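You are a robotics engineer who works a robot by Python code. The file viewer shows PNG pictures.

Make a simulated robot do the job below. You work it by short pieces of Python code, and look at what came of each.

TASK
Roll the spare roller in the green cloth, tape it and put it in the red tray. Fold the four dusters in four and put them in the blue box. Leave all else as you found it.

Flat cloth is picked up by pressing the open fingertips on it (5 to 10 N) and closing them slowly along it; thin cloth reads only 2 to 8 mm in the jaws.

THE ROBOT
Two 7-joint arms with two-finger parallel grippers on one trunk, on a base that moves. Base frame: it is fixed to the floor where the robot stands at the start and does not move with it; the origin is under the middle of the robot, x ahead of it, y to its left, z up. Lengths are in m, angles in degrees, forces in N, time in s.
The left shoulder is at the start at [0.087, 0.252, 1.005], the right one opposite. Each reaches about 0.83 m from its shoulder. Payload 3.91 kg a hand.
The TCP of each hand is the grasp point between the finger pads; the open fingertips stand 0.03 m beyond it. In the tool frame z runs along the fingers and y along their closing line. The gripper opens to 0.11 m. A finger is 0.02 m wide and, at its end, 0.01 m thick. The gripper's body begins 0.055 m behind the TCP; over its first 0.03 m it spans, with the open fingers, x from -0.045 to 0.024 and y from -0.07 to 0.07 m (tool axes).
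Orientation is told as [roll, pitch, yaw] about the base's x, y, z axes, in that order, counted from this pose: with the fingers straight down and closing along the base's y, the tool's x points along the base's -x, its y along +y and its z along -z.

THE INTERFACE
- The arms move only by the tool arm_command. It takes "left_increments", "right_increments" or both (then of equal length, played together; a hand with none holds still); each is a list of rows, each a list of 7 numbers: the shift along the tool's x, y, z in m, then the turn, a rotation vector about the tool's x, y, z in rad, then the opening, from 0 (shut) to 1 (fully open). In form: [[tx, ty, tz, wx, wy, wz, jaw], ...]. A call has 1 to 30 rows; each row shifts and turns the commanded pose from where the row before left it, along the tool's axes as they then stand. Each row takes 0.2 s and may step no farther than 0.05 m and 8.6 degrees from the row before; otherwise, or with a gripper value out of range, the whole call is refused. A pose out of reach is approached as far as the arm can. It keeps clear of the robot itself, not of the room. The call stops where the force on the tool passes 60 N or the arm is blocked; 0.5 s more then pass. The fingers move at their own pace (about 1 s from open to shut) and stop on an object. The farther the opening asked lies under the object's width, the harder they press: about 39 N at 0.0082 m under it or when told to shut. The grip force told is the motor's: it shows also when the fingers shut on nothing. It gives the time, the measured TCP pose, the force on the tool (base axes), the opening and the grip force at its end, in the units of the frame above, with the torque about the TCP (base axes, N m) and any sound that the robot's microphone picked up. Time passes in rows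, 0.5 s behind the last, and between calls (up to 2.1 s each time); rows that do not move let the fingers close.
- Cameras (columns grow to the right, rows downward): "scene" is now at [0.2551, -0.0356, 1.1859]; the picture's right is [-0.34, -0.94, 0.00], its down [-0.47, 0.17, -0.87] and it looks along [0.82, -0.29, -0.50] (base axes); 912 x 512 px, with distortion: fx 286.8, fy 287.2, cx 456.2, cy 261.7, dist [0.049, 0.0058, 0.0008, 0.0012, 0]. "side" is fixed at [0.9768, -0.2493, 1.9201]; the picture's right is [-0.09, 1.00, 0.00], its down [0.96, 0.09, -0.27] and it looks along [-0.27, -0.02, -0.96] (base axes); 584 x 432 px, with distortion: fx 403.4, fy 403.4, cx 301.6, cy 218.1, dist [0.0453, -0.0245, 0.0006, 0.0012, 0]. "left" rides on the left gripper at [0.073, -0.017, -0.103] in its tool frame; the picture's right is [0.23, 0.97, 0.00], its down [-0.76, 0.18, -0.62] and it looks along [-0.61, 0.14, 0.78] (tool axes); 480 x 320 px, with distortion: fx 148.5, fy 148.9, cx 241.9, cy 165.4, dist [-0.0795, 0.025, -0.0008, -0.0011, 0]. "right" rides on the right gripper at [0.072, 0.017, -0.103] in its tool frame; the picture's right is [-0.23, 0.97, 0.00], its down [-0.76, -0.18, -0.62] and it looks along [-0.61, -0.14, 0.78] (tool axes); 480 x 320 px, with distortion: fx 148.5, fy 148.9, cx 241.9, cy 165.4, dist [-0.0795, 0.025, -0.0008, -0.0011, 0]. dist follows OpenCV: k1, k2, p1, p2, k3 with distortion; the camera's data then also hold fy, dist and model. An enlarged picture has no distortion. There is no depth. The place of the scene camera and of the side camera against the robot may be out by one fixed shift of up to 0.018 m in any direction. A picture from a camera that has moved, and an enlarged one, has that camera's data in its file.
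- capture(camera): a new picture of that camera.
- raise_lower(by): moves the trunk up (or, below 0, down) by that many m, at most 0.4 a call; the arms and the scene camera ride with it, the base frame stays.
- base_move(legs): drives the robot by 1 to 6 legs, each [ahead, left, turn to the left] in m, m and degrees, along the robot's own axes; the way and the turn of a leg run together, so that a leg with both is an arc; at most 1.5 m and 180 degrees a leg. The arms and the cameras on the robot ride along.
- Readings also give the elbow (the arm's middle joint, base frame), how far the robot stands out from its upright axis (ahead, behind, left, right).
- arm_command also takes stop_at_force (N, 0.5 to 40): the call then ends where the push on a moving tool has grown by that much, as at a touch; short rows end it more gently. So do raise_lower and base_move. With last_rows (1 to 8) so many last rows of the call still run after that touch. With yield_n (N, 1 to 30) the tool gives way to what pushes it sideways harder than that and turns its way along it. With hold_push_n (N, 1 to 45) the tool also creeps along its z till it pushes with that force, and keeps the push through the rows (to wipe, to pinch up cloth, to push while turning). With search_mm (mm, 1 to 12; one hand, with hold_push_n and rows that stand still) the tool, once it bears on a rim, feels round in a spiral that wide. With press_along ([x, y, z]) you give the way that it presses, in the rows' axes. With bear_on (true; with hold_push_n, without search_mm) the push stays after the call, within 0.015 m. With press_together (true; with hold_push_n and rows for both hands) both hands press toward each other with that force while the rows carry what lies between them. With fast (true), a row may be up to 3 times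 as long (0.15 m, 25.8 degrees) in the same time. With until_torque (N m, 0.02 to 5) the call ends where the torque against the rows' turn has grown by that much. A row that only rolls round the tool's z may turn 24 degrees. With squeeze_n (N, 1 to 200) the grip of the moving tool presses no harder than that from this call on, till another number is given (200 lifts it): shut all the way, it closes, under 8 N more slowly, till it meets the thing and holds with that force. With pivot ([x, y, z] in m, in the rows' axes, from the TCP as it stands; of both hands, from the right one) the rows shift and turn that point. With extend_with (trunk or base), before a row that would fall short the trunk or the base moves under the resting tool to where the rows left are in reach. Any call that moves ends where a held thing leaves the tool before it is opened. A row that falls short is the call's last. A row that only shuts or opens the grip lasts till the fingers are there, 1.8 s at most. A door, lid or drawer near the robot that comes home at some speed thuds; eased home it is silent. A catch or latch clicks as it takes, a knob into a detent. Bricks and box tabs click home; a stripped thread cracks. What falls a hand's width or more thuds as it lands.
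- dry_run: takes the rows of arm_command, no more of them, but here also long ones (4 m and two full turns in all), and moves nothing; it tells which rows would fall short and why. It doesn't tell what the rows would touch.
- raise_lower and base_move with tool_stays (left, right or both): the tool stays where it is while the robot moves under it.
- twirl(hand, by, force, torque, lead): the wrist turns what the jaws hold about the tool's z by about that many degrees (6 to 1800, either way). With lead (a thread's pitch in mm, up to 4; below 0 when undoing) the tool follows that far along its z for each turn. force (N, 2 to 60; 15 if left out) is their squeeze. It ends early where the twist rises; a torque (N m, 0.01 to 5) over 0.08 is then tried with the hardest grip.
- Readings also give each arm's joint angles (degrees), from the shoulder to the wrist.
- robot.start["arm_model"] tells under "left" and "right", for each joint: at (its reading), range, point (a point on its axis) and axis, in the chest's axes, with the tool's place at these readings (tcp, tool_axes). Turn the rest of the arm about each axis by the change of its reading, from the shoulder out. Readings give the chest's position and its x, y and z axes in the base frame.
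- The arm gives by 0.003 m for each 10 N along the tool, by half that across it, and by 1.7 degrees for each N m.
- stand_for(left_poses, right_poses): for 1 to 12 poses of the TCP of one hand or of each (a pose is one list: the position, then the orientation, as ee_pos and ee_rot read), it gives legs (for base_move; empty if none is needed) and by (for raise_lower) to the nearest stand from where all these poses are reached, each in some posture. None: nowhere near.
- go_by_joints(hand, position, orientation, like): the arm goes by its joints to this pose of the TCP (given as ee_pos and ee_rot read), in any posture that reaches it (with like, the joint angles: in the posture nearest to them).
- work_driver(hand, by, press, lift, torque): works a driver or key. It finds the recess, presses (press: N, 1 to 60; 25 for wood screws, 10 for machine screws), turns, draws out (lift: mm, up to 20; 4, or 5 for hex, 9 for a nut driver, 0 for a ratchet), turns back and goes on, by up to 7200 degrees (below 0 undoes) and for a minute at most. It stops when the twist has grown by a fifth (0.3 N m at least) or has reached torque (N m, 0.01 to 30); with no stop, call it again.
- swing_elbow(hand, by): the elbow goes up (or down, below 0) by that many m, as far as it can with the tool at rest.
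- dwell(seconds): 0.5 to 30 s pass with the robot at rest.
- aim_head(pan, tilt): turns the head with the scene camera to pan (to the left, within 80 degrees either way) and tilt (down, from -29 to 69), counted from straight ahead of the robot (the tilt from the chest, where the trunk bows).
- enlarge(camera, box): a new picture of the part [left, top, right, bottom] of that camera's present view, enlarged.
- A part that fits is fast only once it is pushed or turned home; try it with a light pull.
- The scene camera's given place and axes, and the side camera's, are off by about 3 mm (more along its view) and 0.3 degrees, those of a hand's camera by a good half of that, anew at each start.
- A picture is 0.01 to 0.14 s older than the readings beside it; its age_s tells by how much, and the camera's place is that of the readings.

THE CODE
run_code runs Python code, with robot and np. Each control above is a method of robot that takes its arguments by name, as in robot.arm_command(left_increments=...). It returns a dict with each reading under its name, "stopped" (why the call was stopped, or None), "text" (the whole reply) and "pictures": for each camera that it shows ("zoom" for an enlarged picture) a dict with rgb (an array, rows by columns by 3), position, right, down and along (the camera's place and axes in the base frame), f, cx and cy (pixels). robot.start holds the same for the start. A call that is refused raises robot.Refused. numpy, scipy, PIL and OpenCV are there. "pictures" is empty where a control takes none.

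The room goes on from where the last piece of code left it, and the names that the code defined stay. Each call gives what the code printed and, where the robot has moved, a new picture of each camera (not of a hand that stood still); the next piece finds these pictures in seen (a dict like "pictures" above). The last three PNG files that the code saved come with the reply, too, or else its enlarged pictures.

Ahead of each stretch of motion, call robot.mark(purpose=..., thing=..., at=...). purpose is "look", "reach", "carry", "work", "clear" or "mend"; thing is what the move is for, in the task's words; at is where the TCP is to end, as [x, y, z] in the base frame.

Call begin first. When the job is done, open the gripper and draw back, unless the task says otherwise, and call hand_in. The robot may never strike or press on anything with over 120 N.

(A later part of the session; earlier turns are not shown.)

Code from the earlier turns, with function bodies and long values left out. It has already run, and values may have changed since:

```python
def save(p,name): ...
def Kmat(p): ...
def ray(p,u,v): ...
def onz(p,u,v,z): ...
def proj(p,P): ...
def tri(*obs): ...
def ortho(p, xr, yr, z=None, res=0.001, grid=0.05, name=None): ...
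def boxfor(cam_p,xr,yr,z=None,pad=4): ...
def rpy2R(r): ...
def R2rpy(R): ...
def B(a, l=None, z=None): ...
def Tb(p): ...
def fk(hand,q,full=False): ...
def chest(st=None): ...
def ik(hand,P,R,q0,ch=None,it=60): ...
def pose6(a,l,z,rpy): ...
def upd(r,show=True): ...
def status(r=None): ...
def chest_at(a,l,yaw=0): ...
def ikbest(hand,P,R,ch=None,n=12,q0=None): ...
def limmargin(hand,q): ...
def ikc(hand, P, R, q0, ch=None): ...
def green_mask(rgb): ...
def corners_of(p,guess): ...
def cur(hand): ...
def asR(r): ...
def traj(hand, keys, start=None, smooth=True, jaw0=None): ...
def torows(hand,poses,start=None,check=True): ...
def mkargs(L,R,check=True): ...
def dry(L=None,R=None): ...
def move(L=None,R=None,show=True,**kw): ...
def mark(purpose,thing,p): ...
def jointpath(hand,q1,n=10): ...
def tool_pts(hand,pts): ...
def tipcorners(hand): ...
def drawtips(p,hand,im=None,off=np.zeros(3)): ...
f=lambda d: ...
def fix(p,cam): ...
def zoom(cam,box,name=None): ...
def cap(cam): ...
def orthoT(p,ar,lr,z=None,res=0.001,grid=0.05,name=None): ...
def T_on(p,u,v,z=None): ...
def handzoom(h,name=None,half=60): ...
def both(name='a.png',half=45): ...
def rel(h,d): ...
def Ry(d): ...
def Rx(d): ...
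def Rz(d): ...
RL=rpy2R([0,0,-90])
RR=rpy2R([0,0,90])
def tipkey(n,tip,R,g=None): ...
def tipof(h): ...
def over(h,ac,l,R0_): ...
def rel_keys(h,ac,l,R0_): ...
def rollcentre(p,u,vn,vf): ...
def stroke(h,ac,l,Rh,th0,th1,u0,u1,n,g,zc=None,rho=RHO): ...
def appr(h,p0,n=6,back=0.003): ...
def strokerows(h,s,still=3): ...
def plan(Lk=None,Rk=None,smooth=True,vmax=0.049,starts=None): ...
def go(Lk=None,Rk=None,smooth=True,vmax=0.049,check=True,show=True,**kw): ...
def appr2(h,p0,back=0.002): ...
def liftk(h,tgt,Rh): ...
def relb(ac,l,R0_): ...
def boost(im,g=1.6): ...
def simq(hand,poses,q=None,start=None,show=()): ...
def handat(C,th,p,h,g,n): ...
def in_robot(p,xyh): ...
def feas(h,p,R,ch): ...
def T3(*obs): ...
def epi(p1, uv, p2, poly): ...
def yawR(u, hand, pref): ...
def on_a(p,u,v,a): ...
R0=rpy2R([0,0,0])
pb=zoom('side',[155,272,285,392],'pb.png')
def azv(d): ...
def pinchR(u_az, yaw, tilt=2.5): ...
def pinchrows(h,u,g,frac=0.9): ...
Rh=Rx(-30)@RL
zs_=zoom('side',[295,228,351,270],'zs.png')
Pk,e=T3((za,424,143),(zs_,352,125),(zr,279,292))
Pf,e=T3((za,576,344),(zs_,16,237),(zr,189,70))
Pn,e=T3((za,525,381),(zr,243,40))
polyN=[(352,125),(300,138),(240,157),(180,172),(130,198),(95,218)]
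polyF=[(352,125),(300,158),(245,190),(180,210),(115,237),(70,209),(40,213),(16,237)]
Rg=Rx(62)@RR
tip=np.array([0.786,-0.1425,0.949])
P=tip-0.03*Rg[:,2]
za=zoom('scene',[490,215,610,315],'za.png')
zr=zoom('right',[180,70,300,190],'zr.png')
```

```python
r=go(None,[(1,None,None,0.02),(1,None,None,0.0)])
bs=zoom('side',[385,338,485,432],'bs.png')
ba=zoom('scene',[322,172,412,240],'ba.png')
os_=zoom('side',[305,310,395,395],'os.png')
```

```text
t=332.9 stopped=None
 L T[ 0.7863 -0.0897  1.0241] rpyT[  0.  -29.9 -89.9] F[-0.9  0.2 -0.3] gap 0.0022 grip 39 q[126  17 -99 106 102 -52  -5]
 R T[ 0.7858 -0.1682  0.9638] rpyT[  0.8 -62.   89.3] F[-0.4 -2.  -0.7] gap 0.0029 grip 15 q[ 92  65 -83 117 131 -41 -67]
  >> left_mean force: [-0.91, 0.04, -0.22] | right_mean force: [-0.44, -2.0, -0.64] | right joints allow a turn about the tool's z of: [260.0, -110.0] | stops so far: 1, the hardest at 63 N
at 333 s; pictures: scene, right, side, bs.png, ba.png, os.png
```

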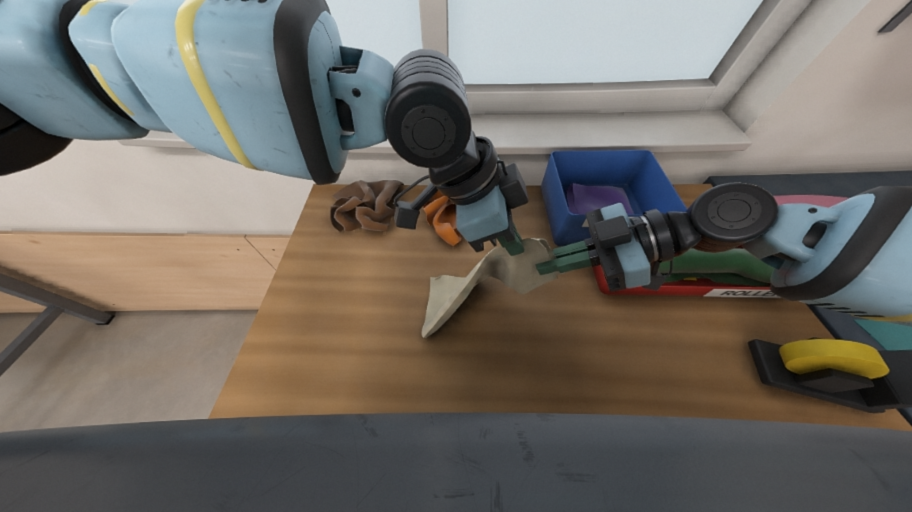

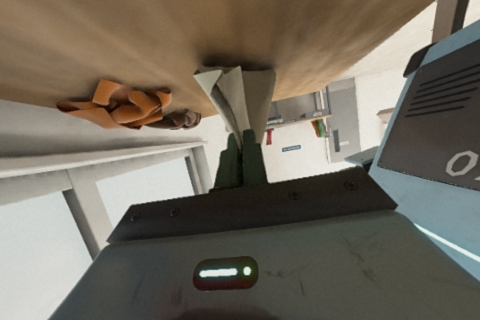

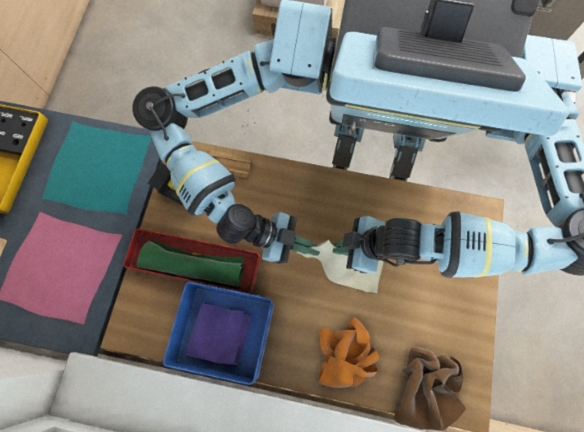

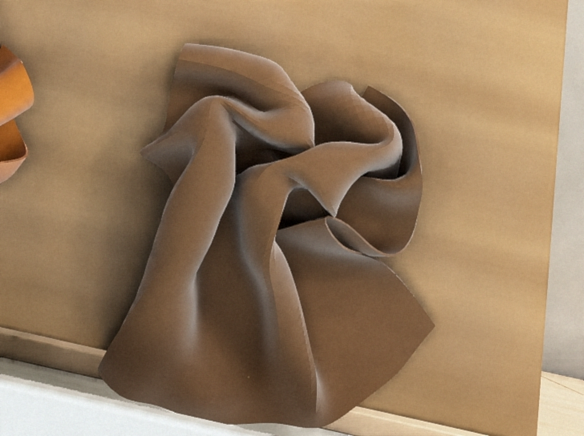

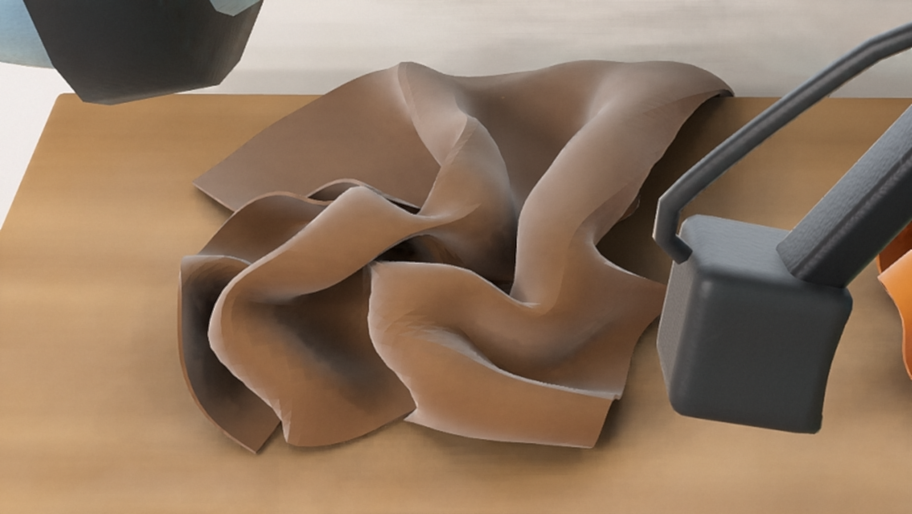

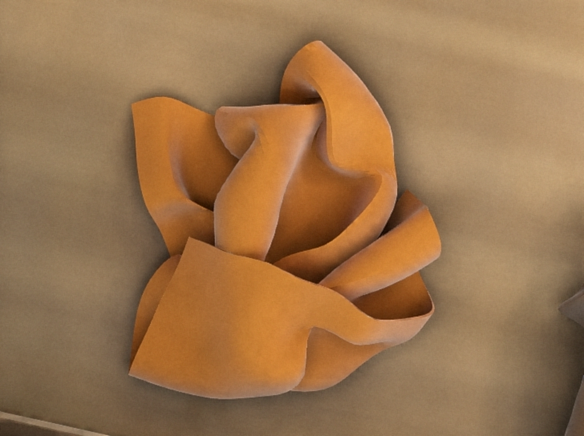

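```python
print('Q1',T3((ba,192,183),(bs,434,325)))
print('Q2',T3((ba,258,453),(bs,367,87)))
print('Q3',T3((ba,592,447),(bs,186,44)))
print('Q4',T3((ba,733,95),(bs,99,372)))
print('Q3 edges',T3((ba,410,420),(bs,275,62)),T3((ba,615,398),(bs,178,62)))
ps=cap('scene'); pd=cap('side')
# sill front edge: side px along it, scene px along it
for uv in [(300,381),(400,401),(200,362)]:
    print(epi(pd,uv,ps,[(125,141),(300,143),(450,144),(600,144),(750,146)]))
sl=zoom('side',[150,330,330,432],'sl.png')
sa=zoom('scene',[100,90,400,240],'sa.png')
```

```text
Q1 (array([1.0762, 0.2889, 0.8211]), [0.0015, 0.0015])
Q2 (array([0.9629, 0.2422, 0.8174]), [0.0008, 0.0008])
Q3 (array([0.9606, 0.1399, 0.8237]), [0.001, 0.001])
Q4 (array([1.1366, 0.1196, 0.808 ]), [0.0012, 0.0012])
Q3 edges (array([0.96  , 0.1881, 0.8356]), [0.0035, 0.0035]) (array([0.9711, 0.1334, 0.8338]), [0.0003, 0.0003])
(array([ 1.0844, -0.1319,  0.9604]), np.float64(0.0026))
(array([1.0798, 0.0918, 0.9627]), np.float64(0.0005))
(array([ 1.0908, -0.36  ,  0.9525]), np.float64(0.0016))
at 333 s; pictures: sl.png, sa.png
```

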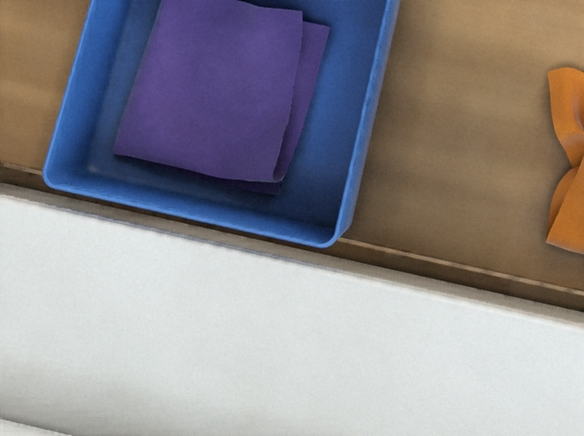

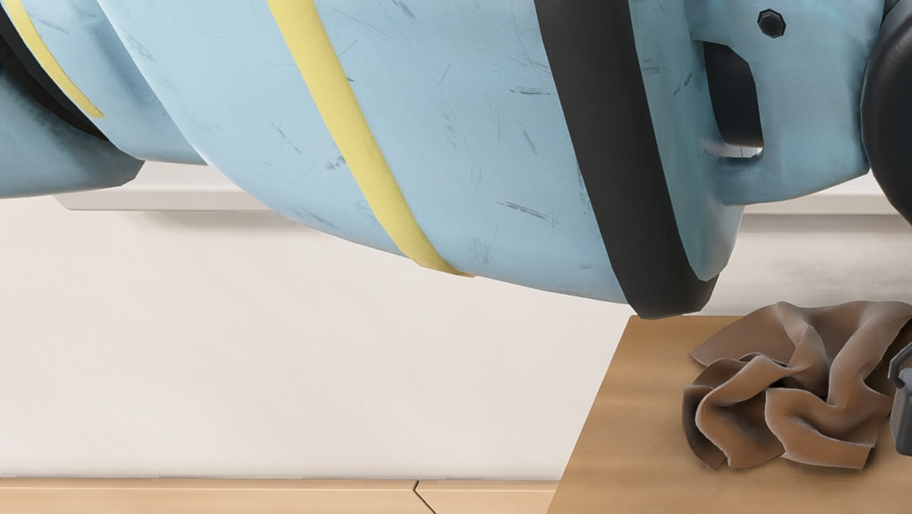

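```python
Pl,Rl=cur('left'); Pr,Rr=cur('right')
Lk=[(1,Pl,None,0.03),(3,Pl+np.array([0,0.06,0.045]),Rl,0.034),(7,np.array([0.84,0.15,1.07]),Rx(-10)@rpy2R([0,0,-75]),0.034),(10,np.array([0.92,0.20,1.0]),rpy2R([0,0,-50]),0.034)]
Rk=[(1,Pr,None,0.0),(3,Pr+np.array([0,0.0,0.03]),Rx(55)@RR,0.0),(7,np.array([0.80,-0.17,1.13]),Rx(18)@rpy2R([0,0,72]),0.0),(10,np.array([0.95,-0.225,1.22]),R0,0.0)]
mark('carry','cream duster',[0.95,-0.225,1.22])
r=go(Lk,Rk)
za=zoom('scene',[500,0,720,240],'za.png')
zr=zoom('right',[190,45,280,150],'zr.png')
zs_=zoom('side',[225,280,305,350],'zs.png')
```

```text
t=338.0 stopped=None
 L T[0.9206 0.2001 1.    ] rpyT[ -0.2  -0.1 -50.1] F[ 0.2 -0.2 -0.5] gap 0.0333 grip 0 q[ 130   35 -110   87  104  -81   -2]
 R T[ 0.9498 -0.2261  1.2189] rpyT[ 0.1 -0.1  0. ] F[-0.4 -0.1 -0.9] gap 0.0029 grip 15 q[ 145   24 -102   60  114 -105   36]
  >> left joints allow a turn about the tool's z of: [170.0, -180.0] | right joints allow a turn about the tool's z of: [140.0, -210.0] | stops so far: 1, the hardest at 63 N
at 340 s; pictures: scene, right, left, side, za.png, zr.png, zs.png
```

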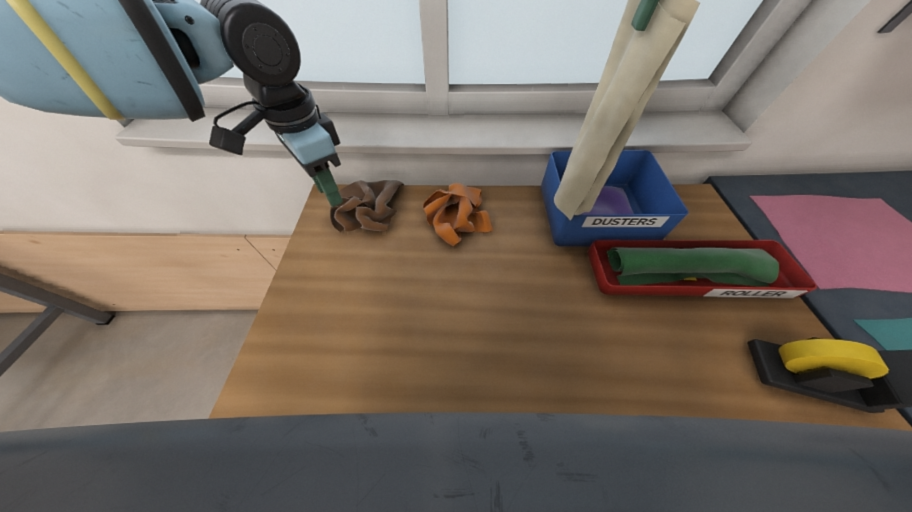

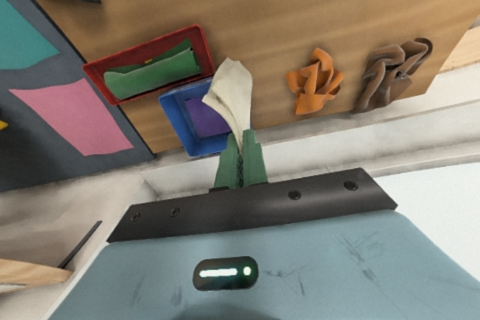

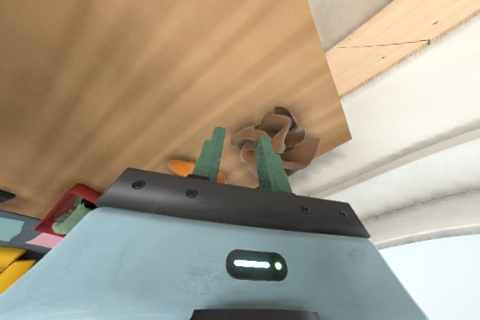

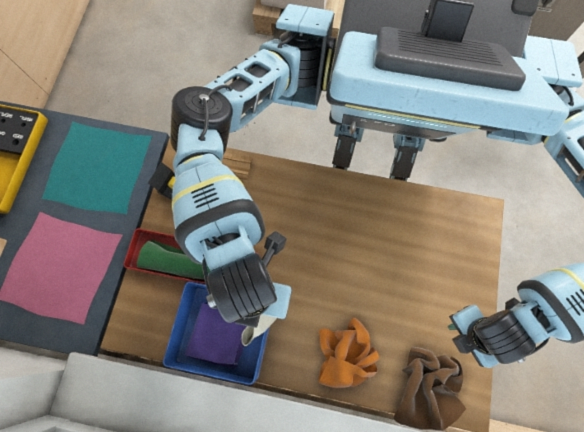

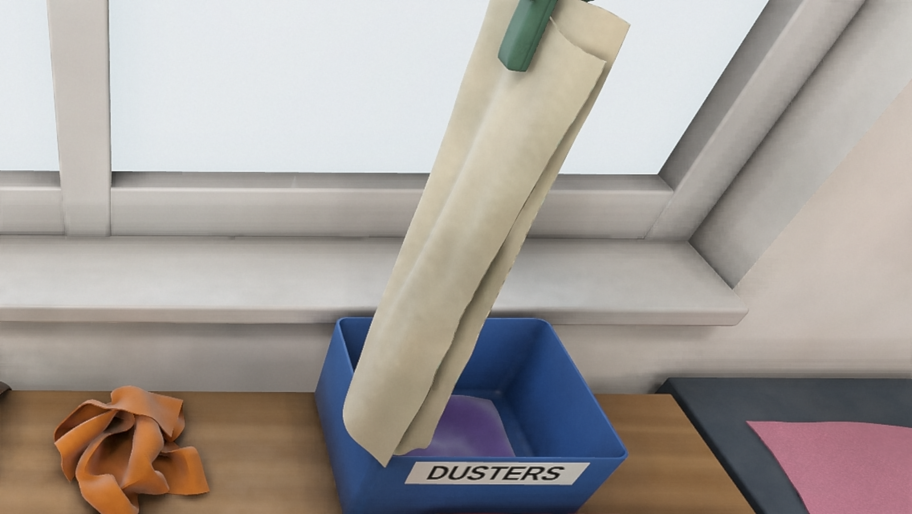

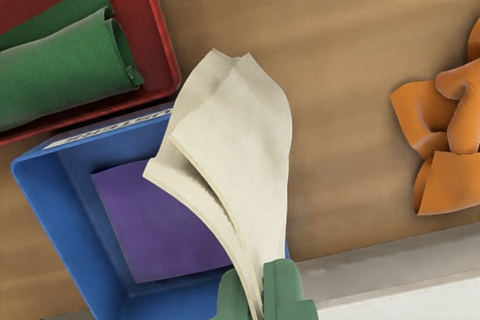

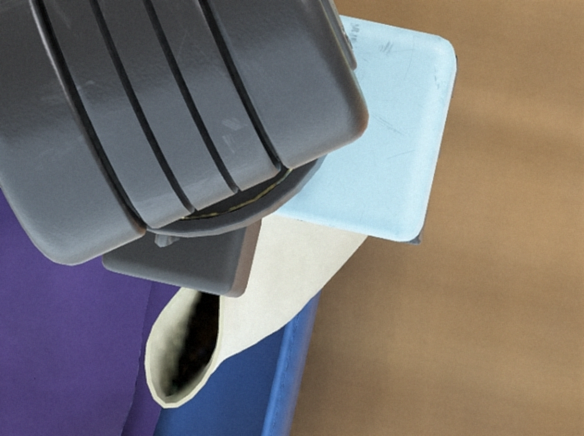

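```python
print('c1',T3((za,386,466),(zr,248,53)),'c2',T3((za,429,446),(zr,214,48)))
print('bulge',T3((za,343,415),(zr,291,110)))
print('top c',T3((za,606,62),(zr,171,138)),T3((za,630,25),(zr,143,175)),'top crease',T_on(zs_,168,405,1.213))
print('purple',T3((za,490,400),(zr,137,283)), T_on(pb,346,335,0.85))
pl_=zoom('left',[60,150,180,230],'pl.png')
```

```text
c1 (array([ 0.8925, -0.2239,  0.9396]), [0.0025, 0.0025]) c2 (array([ 0.8835, -0.244 ,  0.9707]), [0.0023, 0.0023])
bulge (array([ 0.9344, -0.1972,  0.9533]), [0.0014, 0.0014])
top c (array([ 0.8929, -0.2374,  1.2063]), [0.0018, 0.0018]) (array([ 0.8971, -0.2431,  1.2186]), [0.0012, 0.0012]) top crease [ 1.0228 -0.2349  1.213 ]
purple (array([ 1.0961, -0.4218,  0.8315]), [0.002, 0.002]) [ 1.0902 -0.2949  0.85  ]
at 340 s; pictures: pl.png
```

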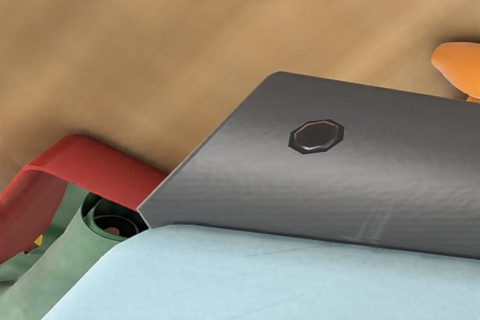

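```python
Rk=[(4,np.array([1.012,-0.33,1.225]),Ry(-4)@R0,0.0),(3,np.array([1.022,-0.408,1.19]),Ry(-2)@R0,0.0),(2,np.array([1.022,-0.412,1.135]),R0,0.0),(4,np.array([1.022,-0.355,1.055]),R0,0.0),(4,np.array([1.022,-0.278,0.967]),R0,0.0)]
Lp,Rp=plan(None,Rk); simq('right',Rp,show=(3,6,8,len(Rp)-1))
mark('work','cream duster: second fold, into the blue box',[1.022,-0.278,0.967])
r=go(None,Rk)
za=zoom('scene',[530,140,700,255],'za.png')
zr=zoom('right',[90,40,360,220],'zr.png')
pb=zoom('side',[155,272,285,392],'pb.png')
```

```text
3 [ 142.   20. -105.   30.  107. -105.   10.] 0.0 [ 0.7116 -0.353   1.3039]
6 [ 135.   15. -105.    4.  102. -107.  -11.] 0.0059 [ 0.7216 -0.3576  1.2777]
8 [ 132.   24. -104.   23.  103. -102.   -1.] 0.0 [ 0.7242 -0.3761  1.2527]
16 [ 120.   25. -105.   52.  102.  -83.   26.] 0.0001 [ 0.7336 -0.3841  1.1863]
NOT MOVED right hand would fall short: row 6 (row 6: the arm is stretched; short by 0.017 m and 0.0 degrees; another posture of the arm reaches the last pose; with extend_with the robot looks for a place from which the rows are in reach)
Traceback (most recent call last):
  File "code169", line 4, in <module>
    r=go(None,Rk)
  File "code30", line 20, in go
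    if not t.startswith('every row'): print('NOT MOVED',t[:600]);raise RuntimeError('reach')
                                                                 ^^^^^^^^^^^^^^^^^^^^^^^^^^^
RuntimeError: reach
at 340 s; pictures: scene, side
```

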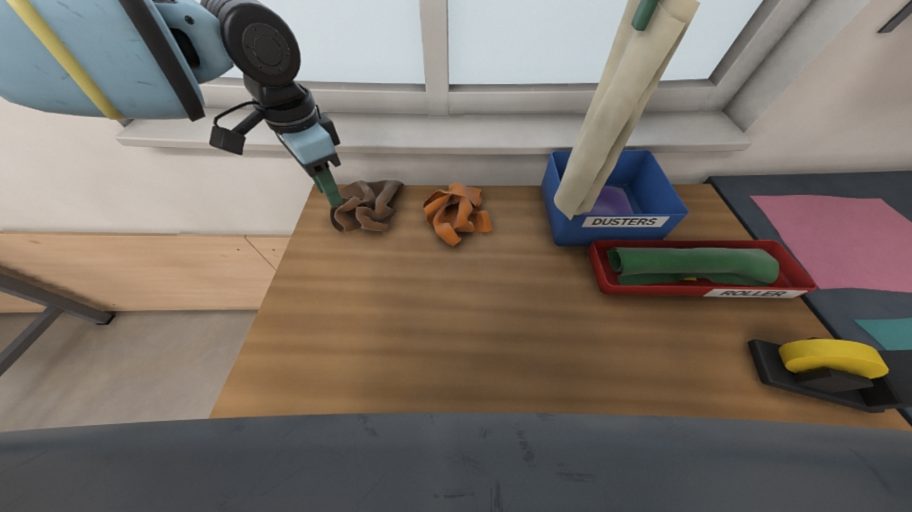

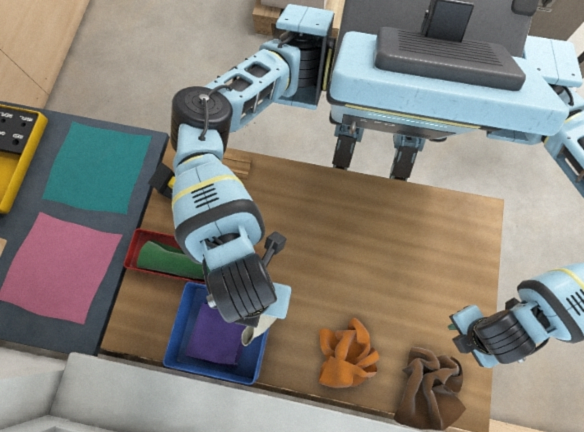

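```python
Rk=[(3,np.array([1.008,-0.295,1.218]),Ry(-4)@R0,0.0),(3,np.array([1.018,-0.37,1.165]),Ry(-5)@R0,0.0),(3,np.array([1.019,-0.412,1.135]),Ry(-4)@R0,0.0),(4,np.array([1.021,-0.357,1.055]),Ry(-1)@R0,0.0),(4,np.array([1.022,-0.278,0.967]),R0,0.0)]
Lp,Rp=plan(None,Rk); simq('right',Rp,show=(2,5,8,len(Rp)-1))
mark('work','cream duster: second fold, into the blue box',[1.022,-0.278,0.967])
r=go(None,Rk)
za=zoom('scene',[530,140,700,255],'za.png')
zr=zoom('right',[90,40,360,220],'zr.png')
pb=zoom('side',[155,272,285,392],'pb.png')
```

```text
2 [ 142.   20. -105.   38.  108. -104.   17.] 0.0 [ 0.7101 -0.356   1.3052]
5 [ 138.   29. -106.   41.  106.  -98.   12.] 0.0001 [ 0.7042 -0.4032  1.2781]
8 [ 135.   32. -107.   39.  105.  -96.    6.] 0.0 [ 0.7037 -0.417   1.2615]
16 [ 121.   25. -109.   52.  105.  -82.   25.] 0.0001 [ 0.7337 -0.3825  1.1923]
t=343.9 stopped=None
 L T[0.9199 0.2001 1.0005] rpyT[ -0.2  -0.1 -50.2] F[-0.4 -0.6  0. ] gap 0.0333 grip 0 q[ 131   36 -110   87  104  -81   -2]
 R T[ 1.0214 -0.2786  0.9681] rpyT[ 0.1 -0.1  0. ] F[ 0.1 -0.3 -0.7] gap 0.0029 grip 15 q[ 122   25 -109   52  105  -82   26]
  >> right joints allow a turn about the tool's z of: [150.0, -190.0] | stops so far: 1, the hardest at 63 N
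at 344 s; pictures: scene, right, side, za.png, zr.png, pb.png
```

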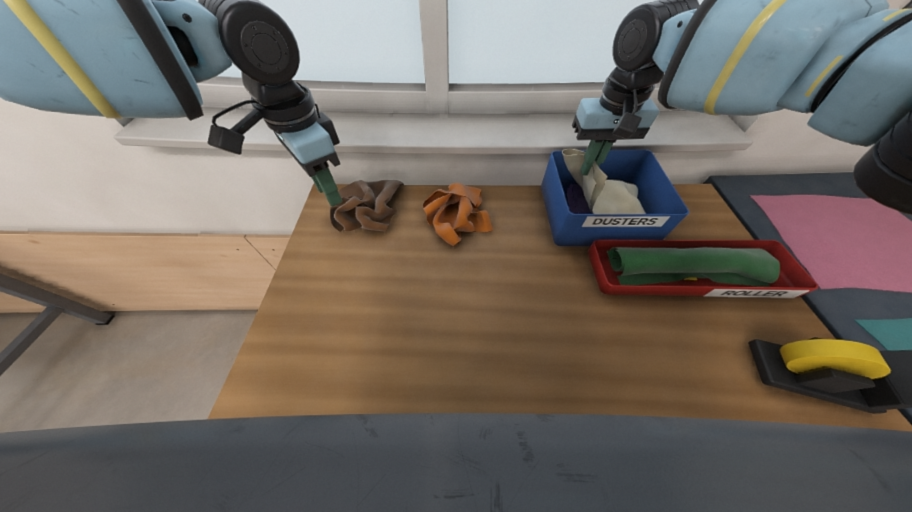

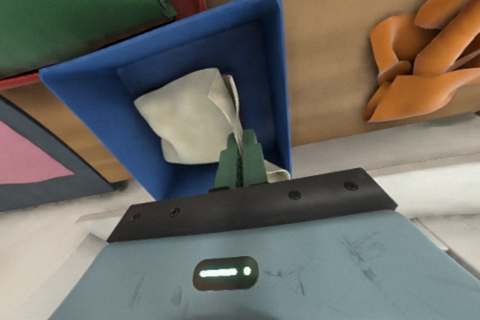

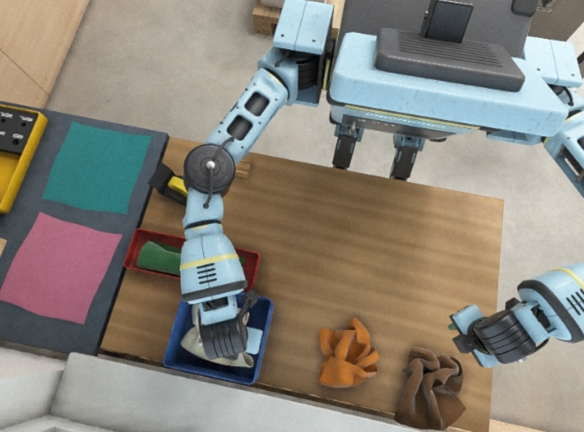

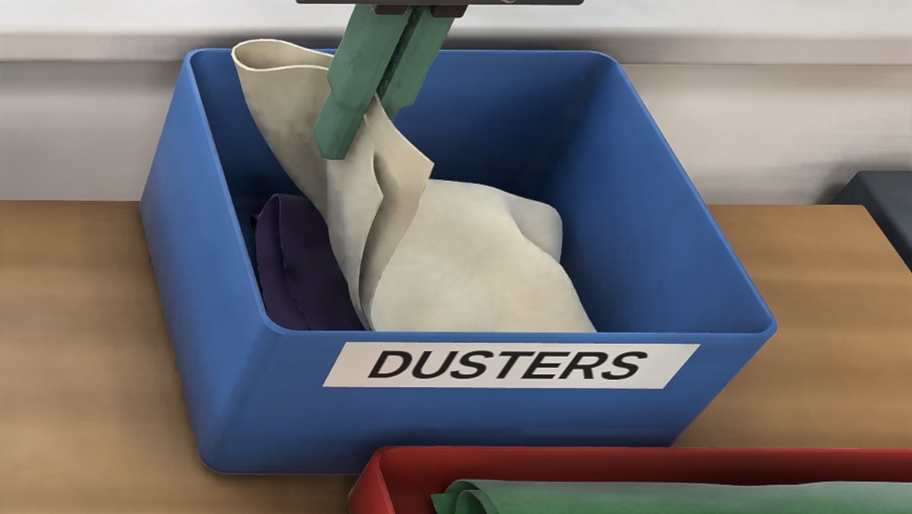

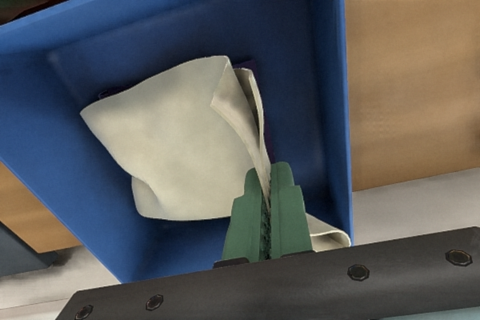

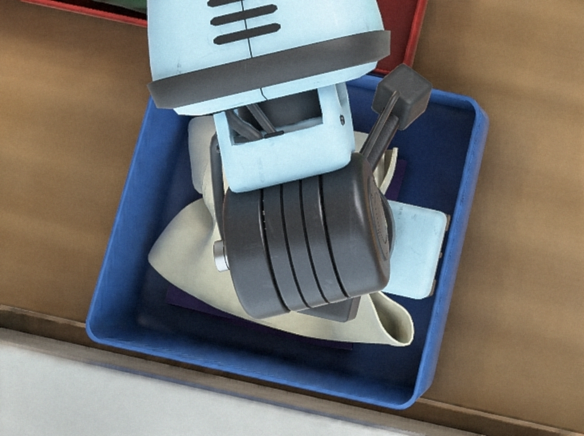

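```python
print('far end',T3((zr,140,213),(pb,150,258),(za,560,213)))
print('near end',T3((zr,82,113),(pb,190,124)))
print('top corners',T3((zr,211,103),(za,434,165)),T3((zr,240,72),(za,384,195)))
print('top crease',T3((pb,410,342),(za,234,50)))
zr2=zoom('right',[120,50,260,180],'zr2.png')
pb2=zoom('side',[172,290,232,370],'pb2.png')
za2=zoom('scene',[580,165,655,220],'za2.png')
```

```text
far end (array([ 1.0702, -0.4365,  0.8557]), [0.0044, 0.0033, 0.0013])
near end (array([ 0.9736, -0.4443,  0.8275]), [0.0011, 0.0011])
top corners (array([ 0.9658, -0.2902,  0.9707]), [0.0025, 0.0025]) (array([ 0.9609, -0.2759,  0.9588]), [0.0, 0.0])
top crease (array([ 1.0769, -0.2412,  0.9474]), [0.0002, 0.0002])
at 344 s; pictures: zr2.png, pb2.png, za2.png
```

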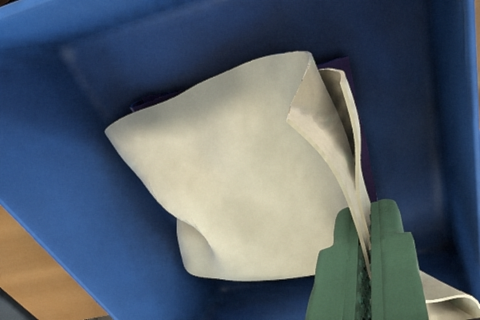

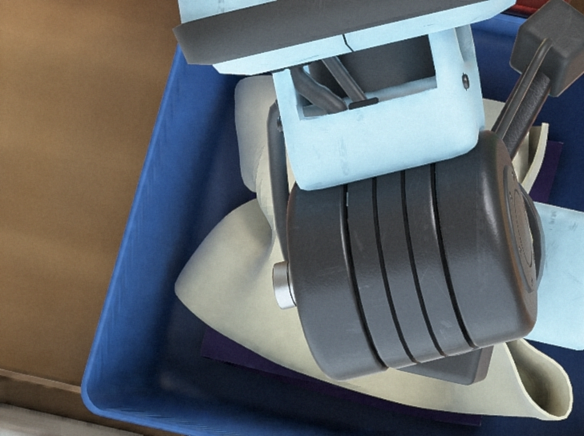

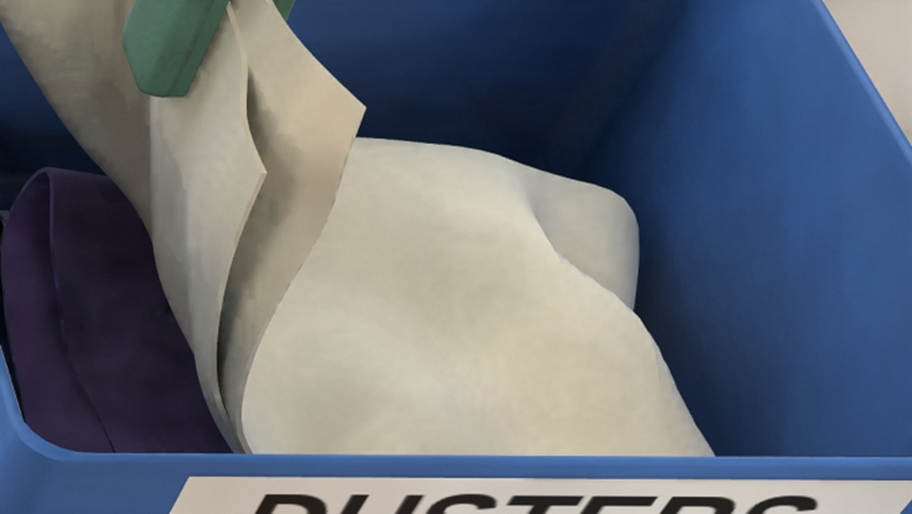

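```python
mark('work','cream duster: second fold, into the blue box',[1.024,-0.236,0.975])
r=go(None,[(3,np.array([1.024,-0.236,0.975]),R0,0.0)])
zr2=zoom('right',[100,50,260,180],'zr2.png')
pb=zoom('side',[155,272,285,392],'pb.png')
za2=zoom('scene',[545,145,665,225],'za2.png')
```

```text
t=345.3 stopped=None
 L T[0.92   0.2004 1.    ] rpyT[ -0.2  -0.1 -50.2] F[ 0.  -0.2 -0.2] gap 0.0333 grip 0 q[ 131   36 -110   87  104  -81   -2]
 R T[ 1.0247 -0.2355  0.9743] rpyT[0.  0.  0.1] F[-0.2 -0.4 -0.5] gap 0.0029 grip 15 q[ 122   20 -107   50  104  -83   28]
  >> right joints allow a turn about the tool's z of: [150.0, -200.0] | stops so far: 1, the hardest at 63 N
at 346 s; pictures: scene, right, side, zr2.png, pb.png, za2.png
```

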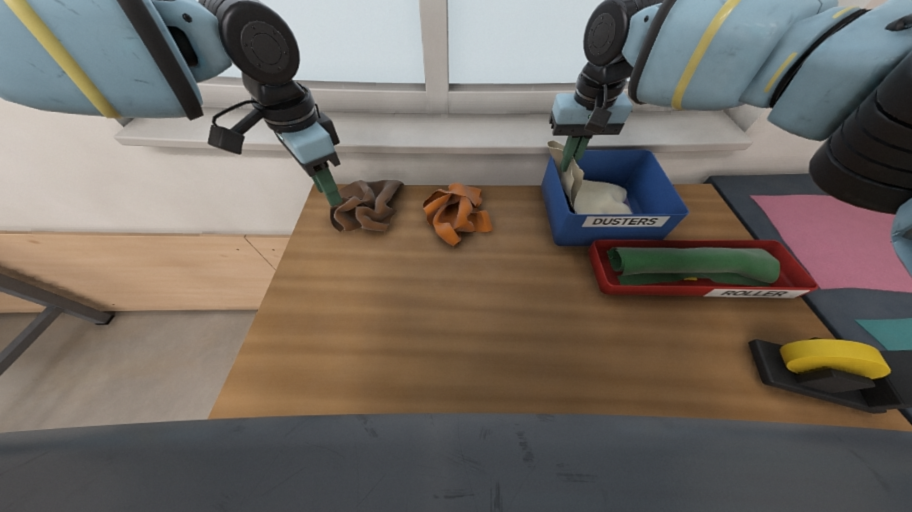

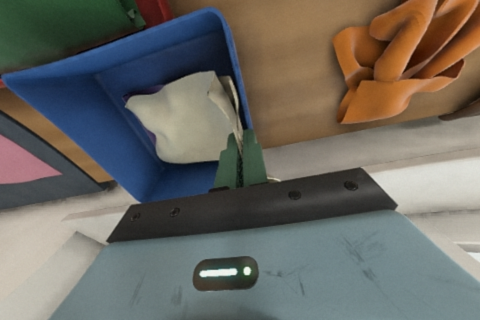

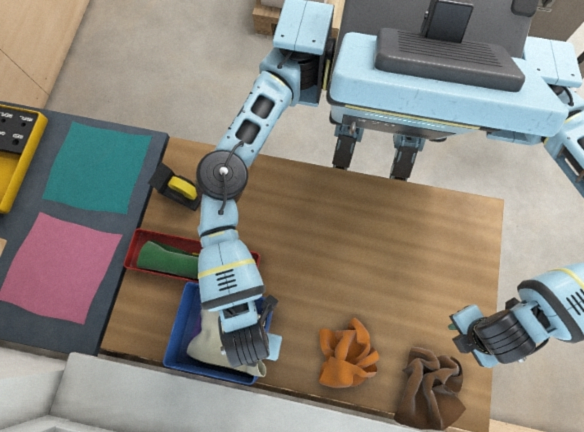

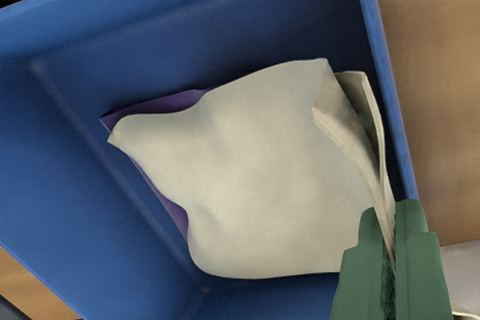

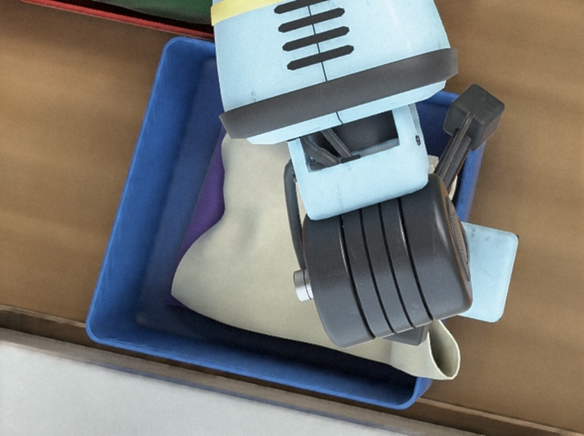

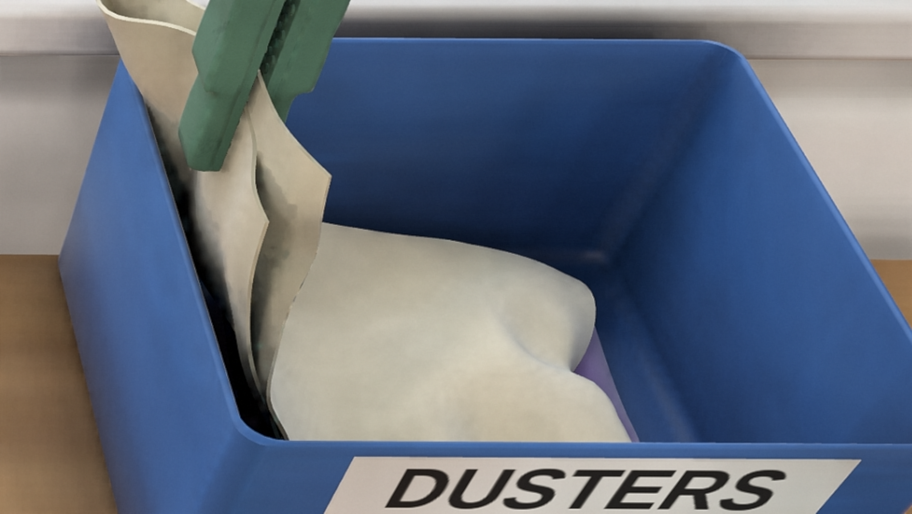

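```python
mark('mend','cream duster: roll out its tucked end',[1.024,-0.203,0.992])
r=go(None,[(3,np.array([1.024,-0.203,0.992]),R0,0.0)])
zr2=zoom('right',[90,50,250,180],'zr2.png')
pb=zoom('side',[155,272,285,392],'pb.png')
za2=zoom('scene',[545,145,665,225],'za2.png')
```

```text
t=346.8 stopped=None
 L T[0.9199 0.2003 0.9998] rpyT[ -0.2  -0.1 -50.2] F[-0.2 -0.1 -0.2] gap 0.0333 grip 0 q[ 130   35 -110   87  104  -80   -2]
 R T[ 1.0247 -0.2032  0.9923] rpyT[0. 0. 0.] F[-0.2 -0.3 -0.7] gap 0.0029 grip 15 q[ 123   16 -107   48  106  -84   30]
  >> right joints allow a turn about the tool's z of: [140.0, -200.0] | stops so far: 1, the hardest at 63 N
at 347 s; pictures: scene, right, side, zr2.png, pb.png, za2.png
```

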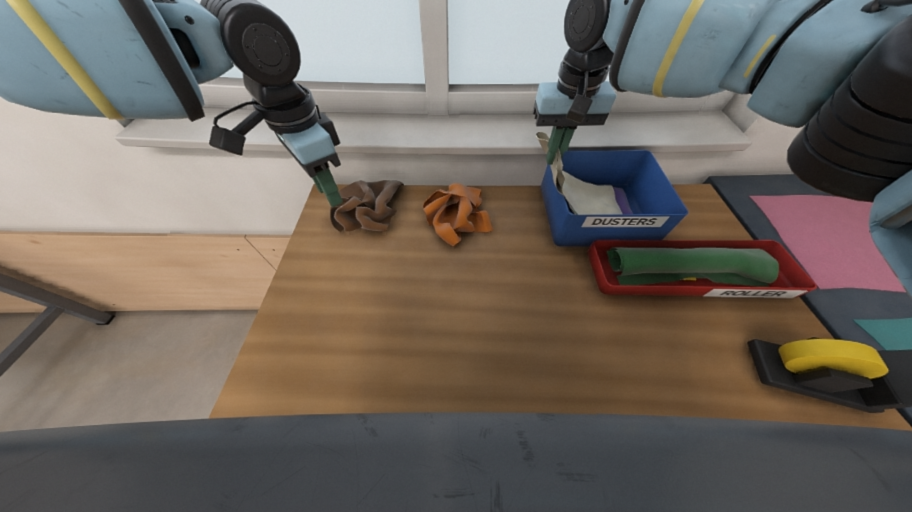

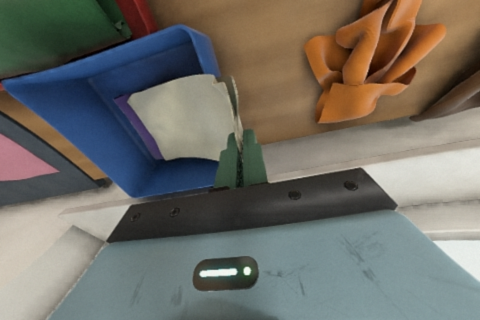

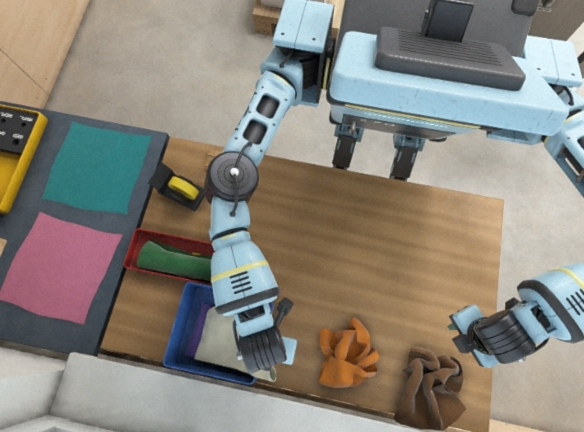

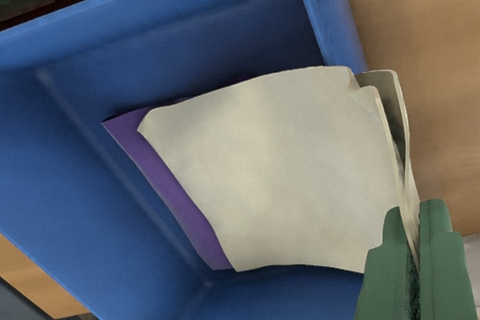

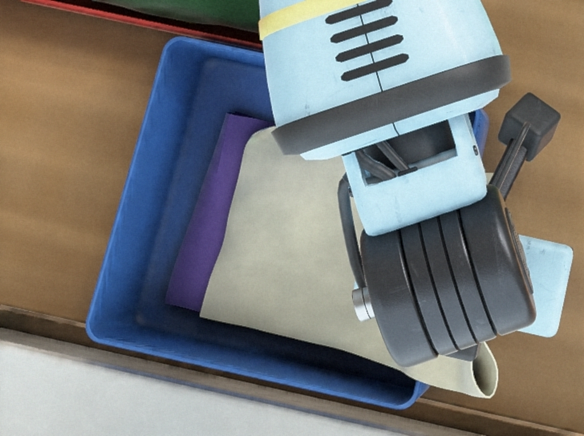

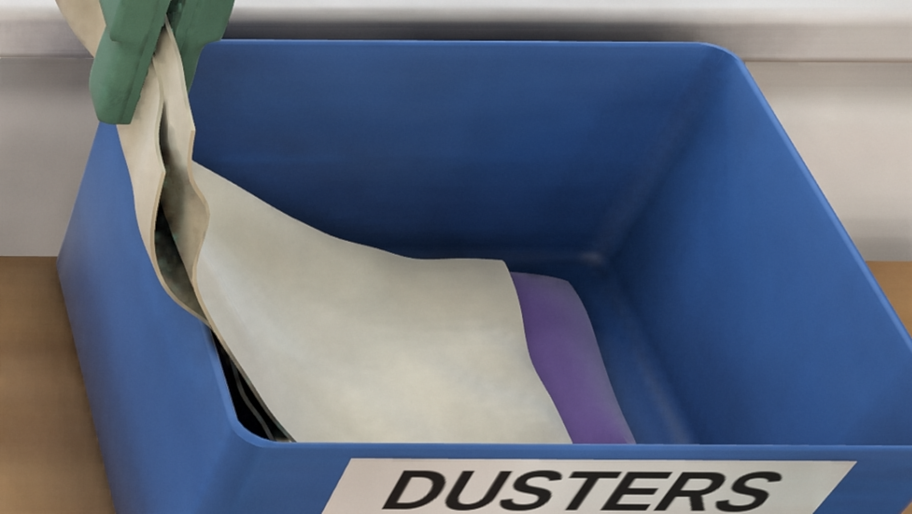

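```python
print('far',T3((pb,200,317),(zr2,236,271),(za2,503,261)))
print('near',T3((pb,246,146),(zr2,137,130)))
print('mid',T_on(pb,226,232,0.845),T_on(zr2,200,212,0.845))
print('near edge',T_on(zr2,200,96,0.85),T_on(pb,270,128,0.85))
print('top',T3((zr2,376,88),(za2,194,132)),T3((pb,487,395),(za2,60,0)))
```

```text
far (array([ 1.1014, -0.3986,  0.8347]), [0.0014, 0.0022, 0.0012])
near (array([ 0.9777, -0.4004,  0.8294]), [0.004, 0.004])
mid [ 1.0413 -0.3945  0.845 ] [ 1.0369 -0.384   0.845 ]
near edge [ 0.9636 -0.331   0.85  ] [ 0.9663 -0.3815  0.85  ]
top (array([ 0.9649, -0.2028,  0.9959]), [0.0019, 0.0019]) (array([ 1.095 , -0.1934,  0.9518]), [0.0061, 0.0061])
at 347 s; pictures: none, as the robot has not moved
```

```python
Rk=[tipkey(2,np.array([1.026,-0.258,0.953]),R0,0.0),tipkey(2,np.array([1.027,-0.313,0.927]),R0,0.0),tipkey(2,np.array([1.028,-0.354,0.893]),R0,0.0),tipkey(2,np.array([1.028,-0.366,0.866]),R0,0.0)]
mark('work','cream duster: second fold, into the blue box',[1.028,-0.366,0.896])
r=go(None,Rk)
za=zoom('scene',[545,145,675,235],'za.png')
zr=zoom('right',[110,40,380,220],'zr.png')
```

```text
t=349.0 stopped=None
 L T[0.9199 0.2001 1.0002] rpyT[ -0.2  -0.1 -50.2] F[-0.1 -0.2 -0.2] gap 0.0333 grip 0 q[ 130   35 -110   87  104  -80   -2]
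 R T[ 1.0266 -0.3657  0.8967] rpyT[-0.2 -0.1 -0.4] F[-0.3 -0.2 -0.3] gap 0.0029 grip 15 q[ 113   29 -107   43  102  -77   13]
  >> right joints allow a turn about the tool's z of: [160.0, -180.0] | stops so far: 1, the hardest at 63 N
at 349 s; pictures: scene, right, side, za.png, zr.png
```

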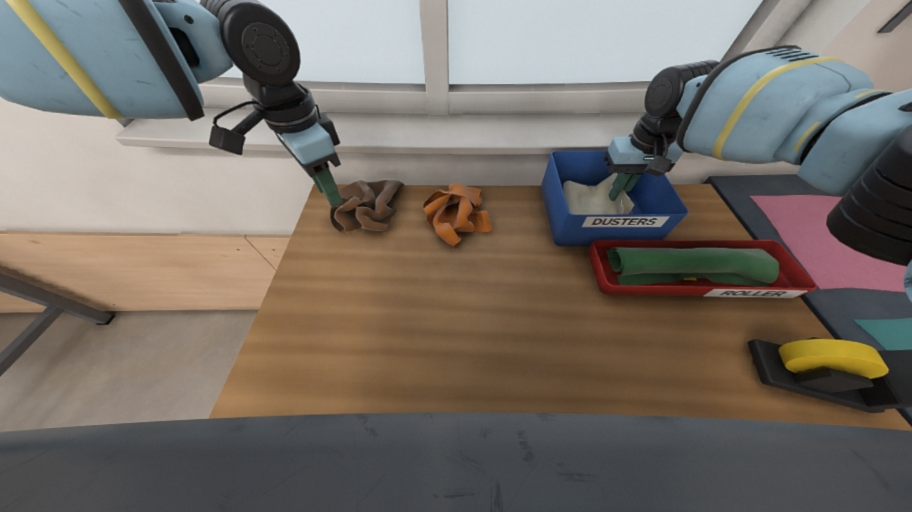

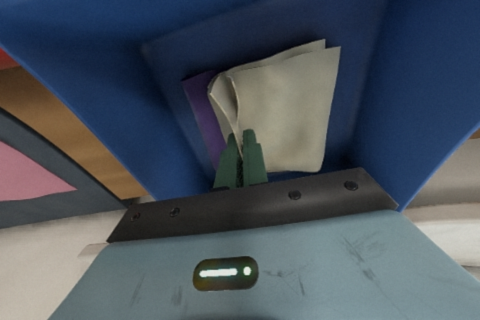

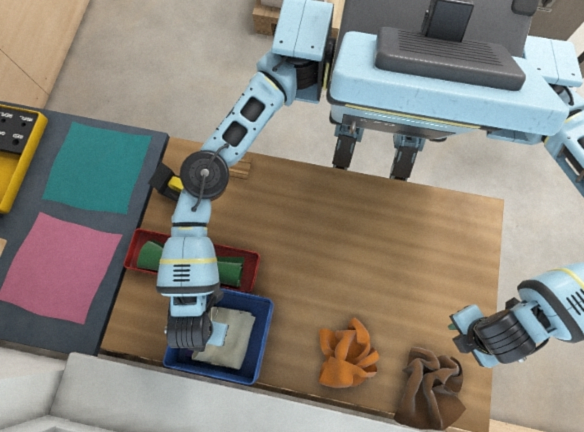

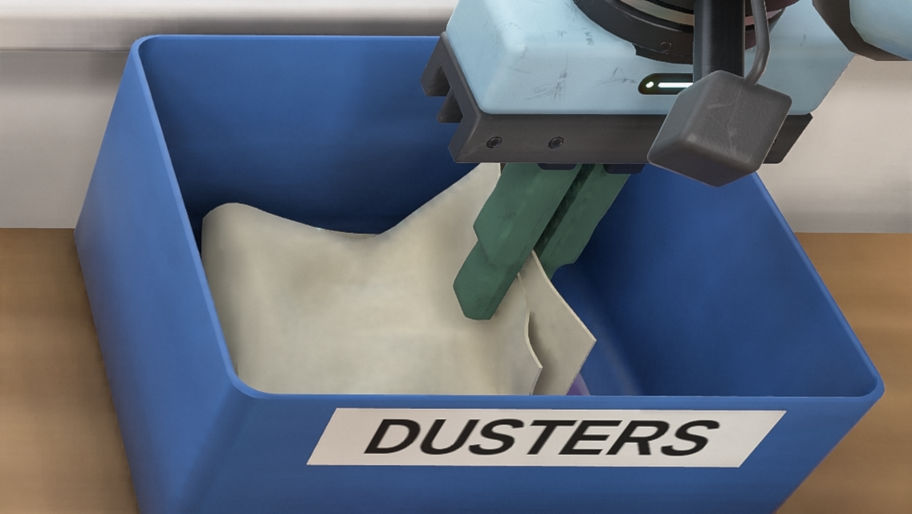

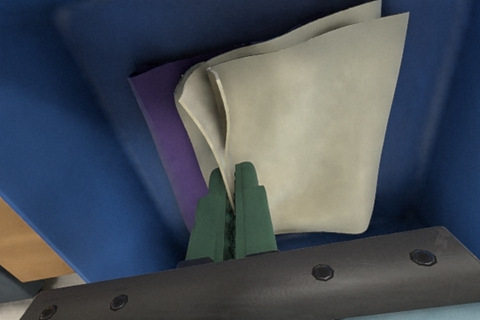

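```python
bl=zoom('left',[222,98,330,182],'bl.png')
ba=zoom('scene',[322,172,412,240],'ba.png')
bs=zoom('side',[385,338,485,432],'bs.png')
```

```text
at 349 s; pictures: bl.png, ba.png, bs.png
```

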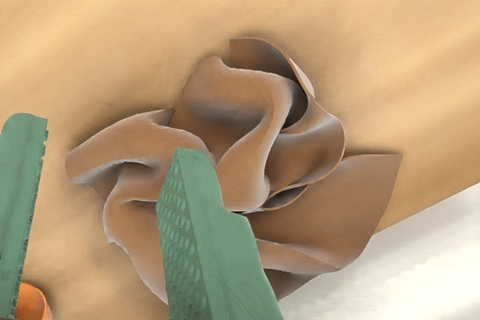

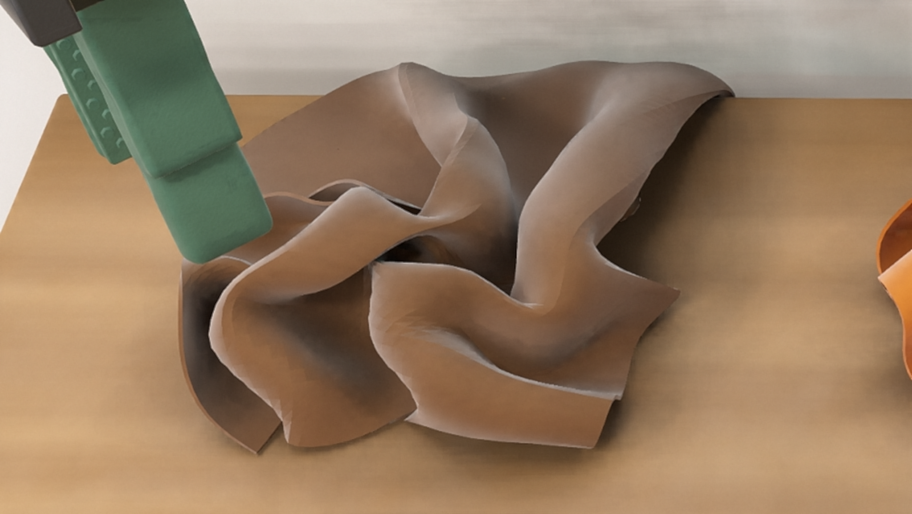

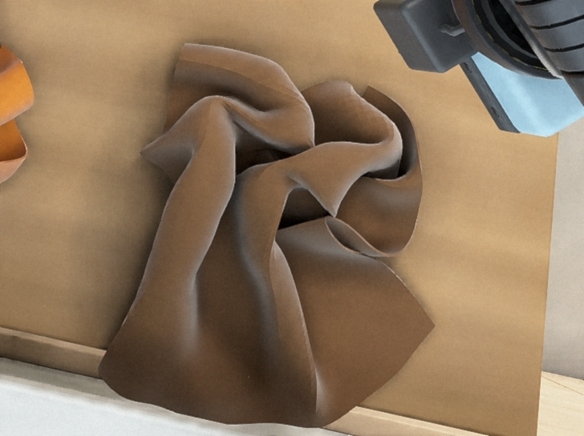

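```python
print('Q1',T3((bl,402,154),(bs,434,325)))
for uv in [(385,265),(410,297),(400,360),(370,392)]: print(T_on(bs,*uv,0.823))
ps=cap('scene')
sl=zoom('side',[250,360,400,432],'sl.png')
sa=zoom('scene',[340,100,560,200],'sa.png')
for pitch in [10,15,20]:
    Rq=Ry(-pitch)@pinchR(-82,8,4.0)
    Lp,Rp=plan([tipkey(10,np.array([1.078,0.278,0.824]),Rq,0.034)],None)
    simq('left',Lp,show=(len(Lp)-1,)); dry(Lp,None)
```

```text
Q1 (array([1.0767, 0.2874, 0.8247]), [0.0014, 0.0014])
[1.0519 0.2581 0.823 ]
[1.0651 0.2727 0.823 ]
[1.097  0.2705 0.823 ]
[1.1156 0.2564 0.823 ]
9 [ 107.   17. -109.   27.  108.  -64.   15.] 0.0001 [0.7383 0.3091 1.1132]
DRY: every row is in reach
9 [ 109.   24. -110.   42.  103.  -56.   24.] 0.0 [0.7285 0.3473 1.1244]
DRY: every row is in reach
9 [ 110.   29. -111.   52.   97.  -49.   31.] 0.0002 [0.7195 0.371  1.1303]
DRY: every row is in reach
at 349 s; pictures: scene, side, sl.png, sa.png
```

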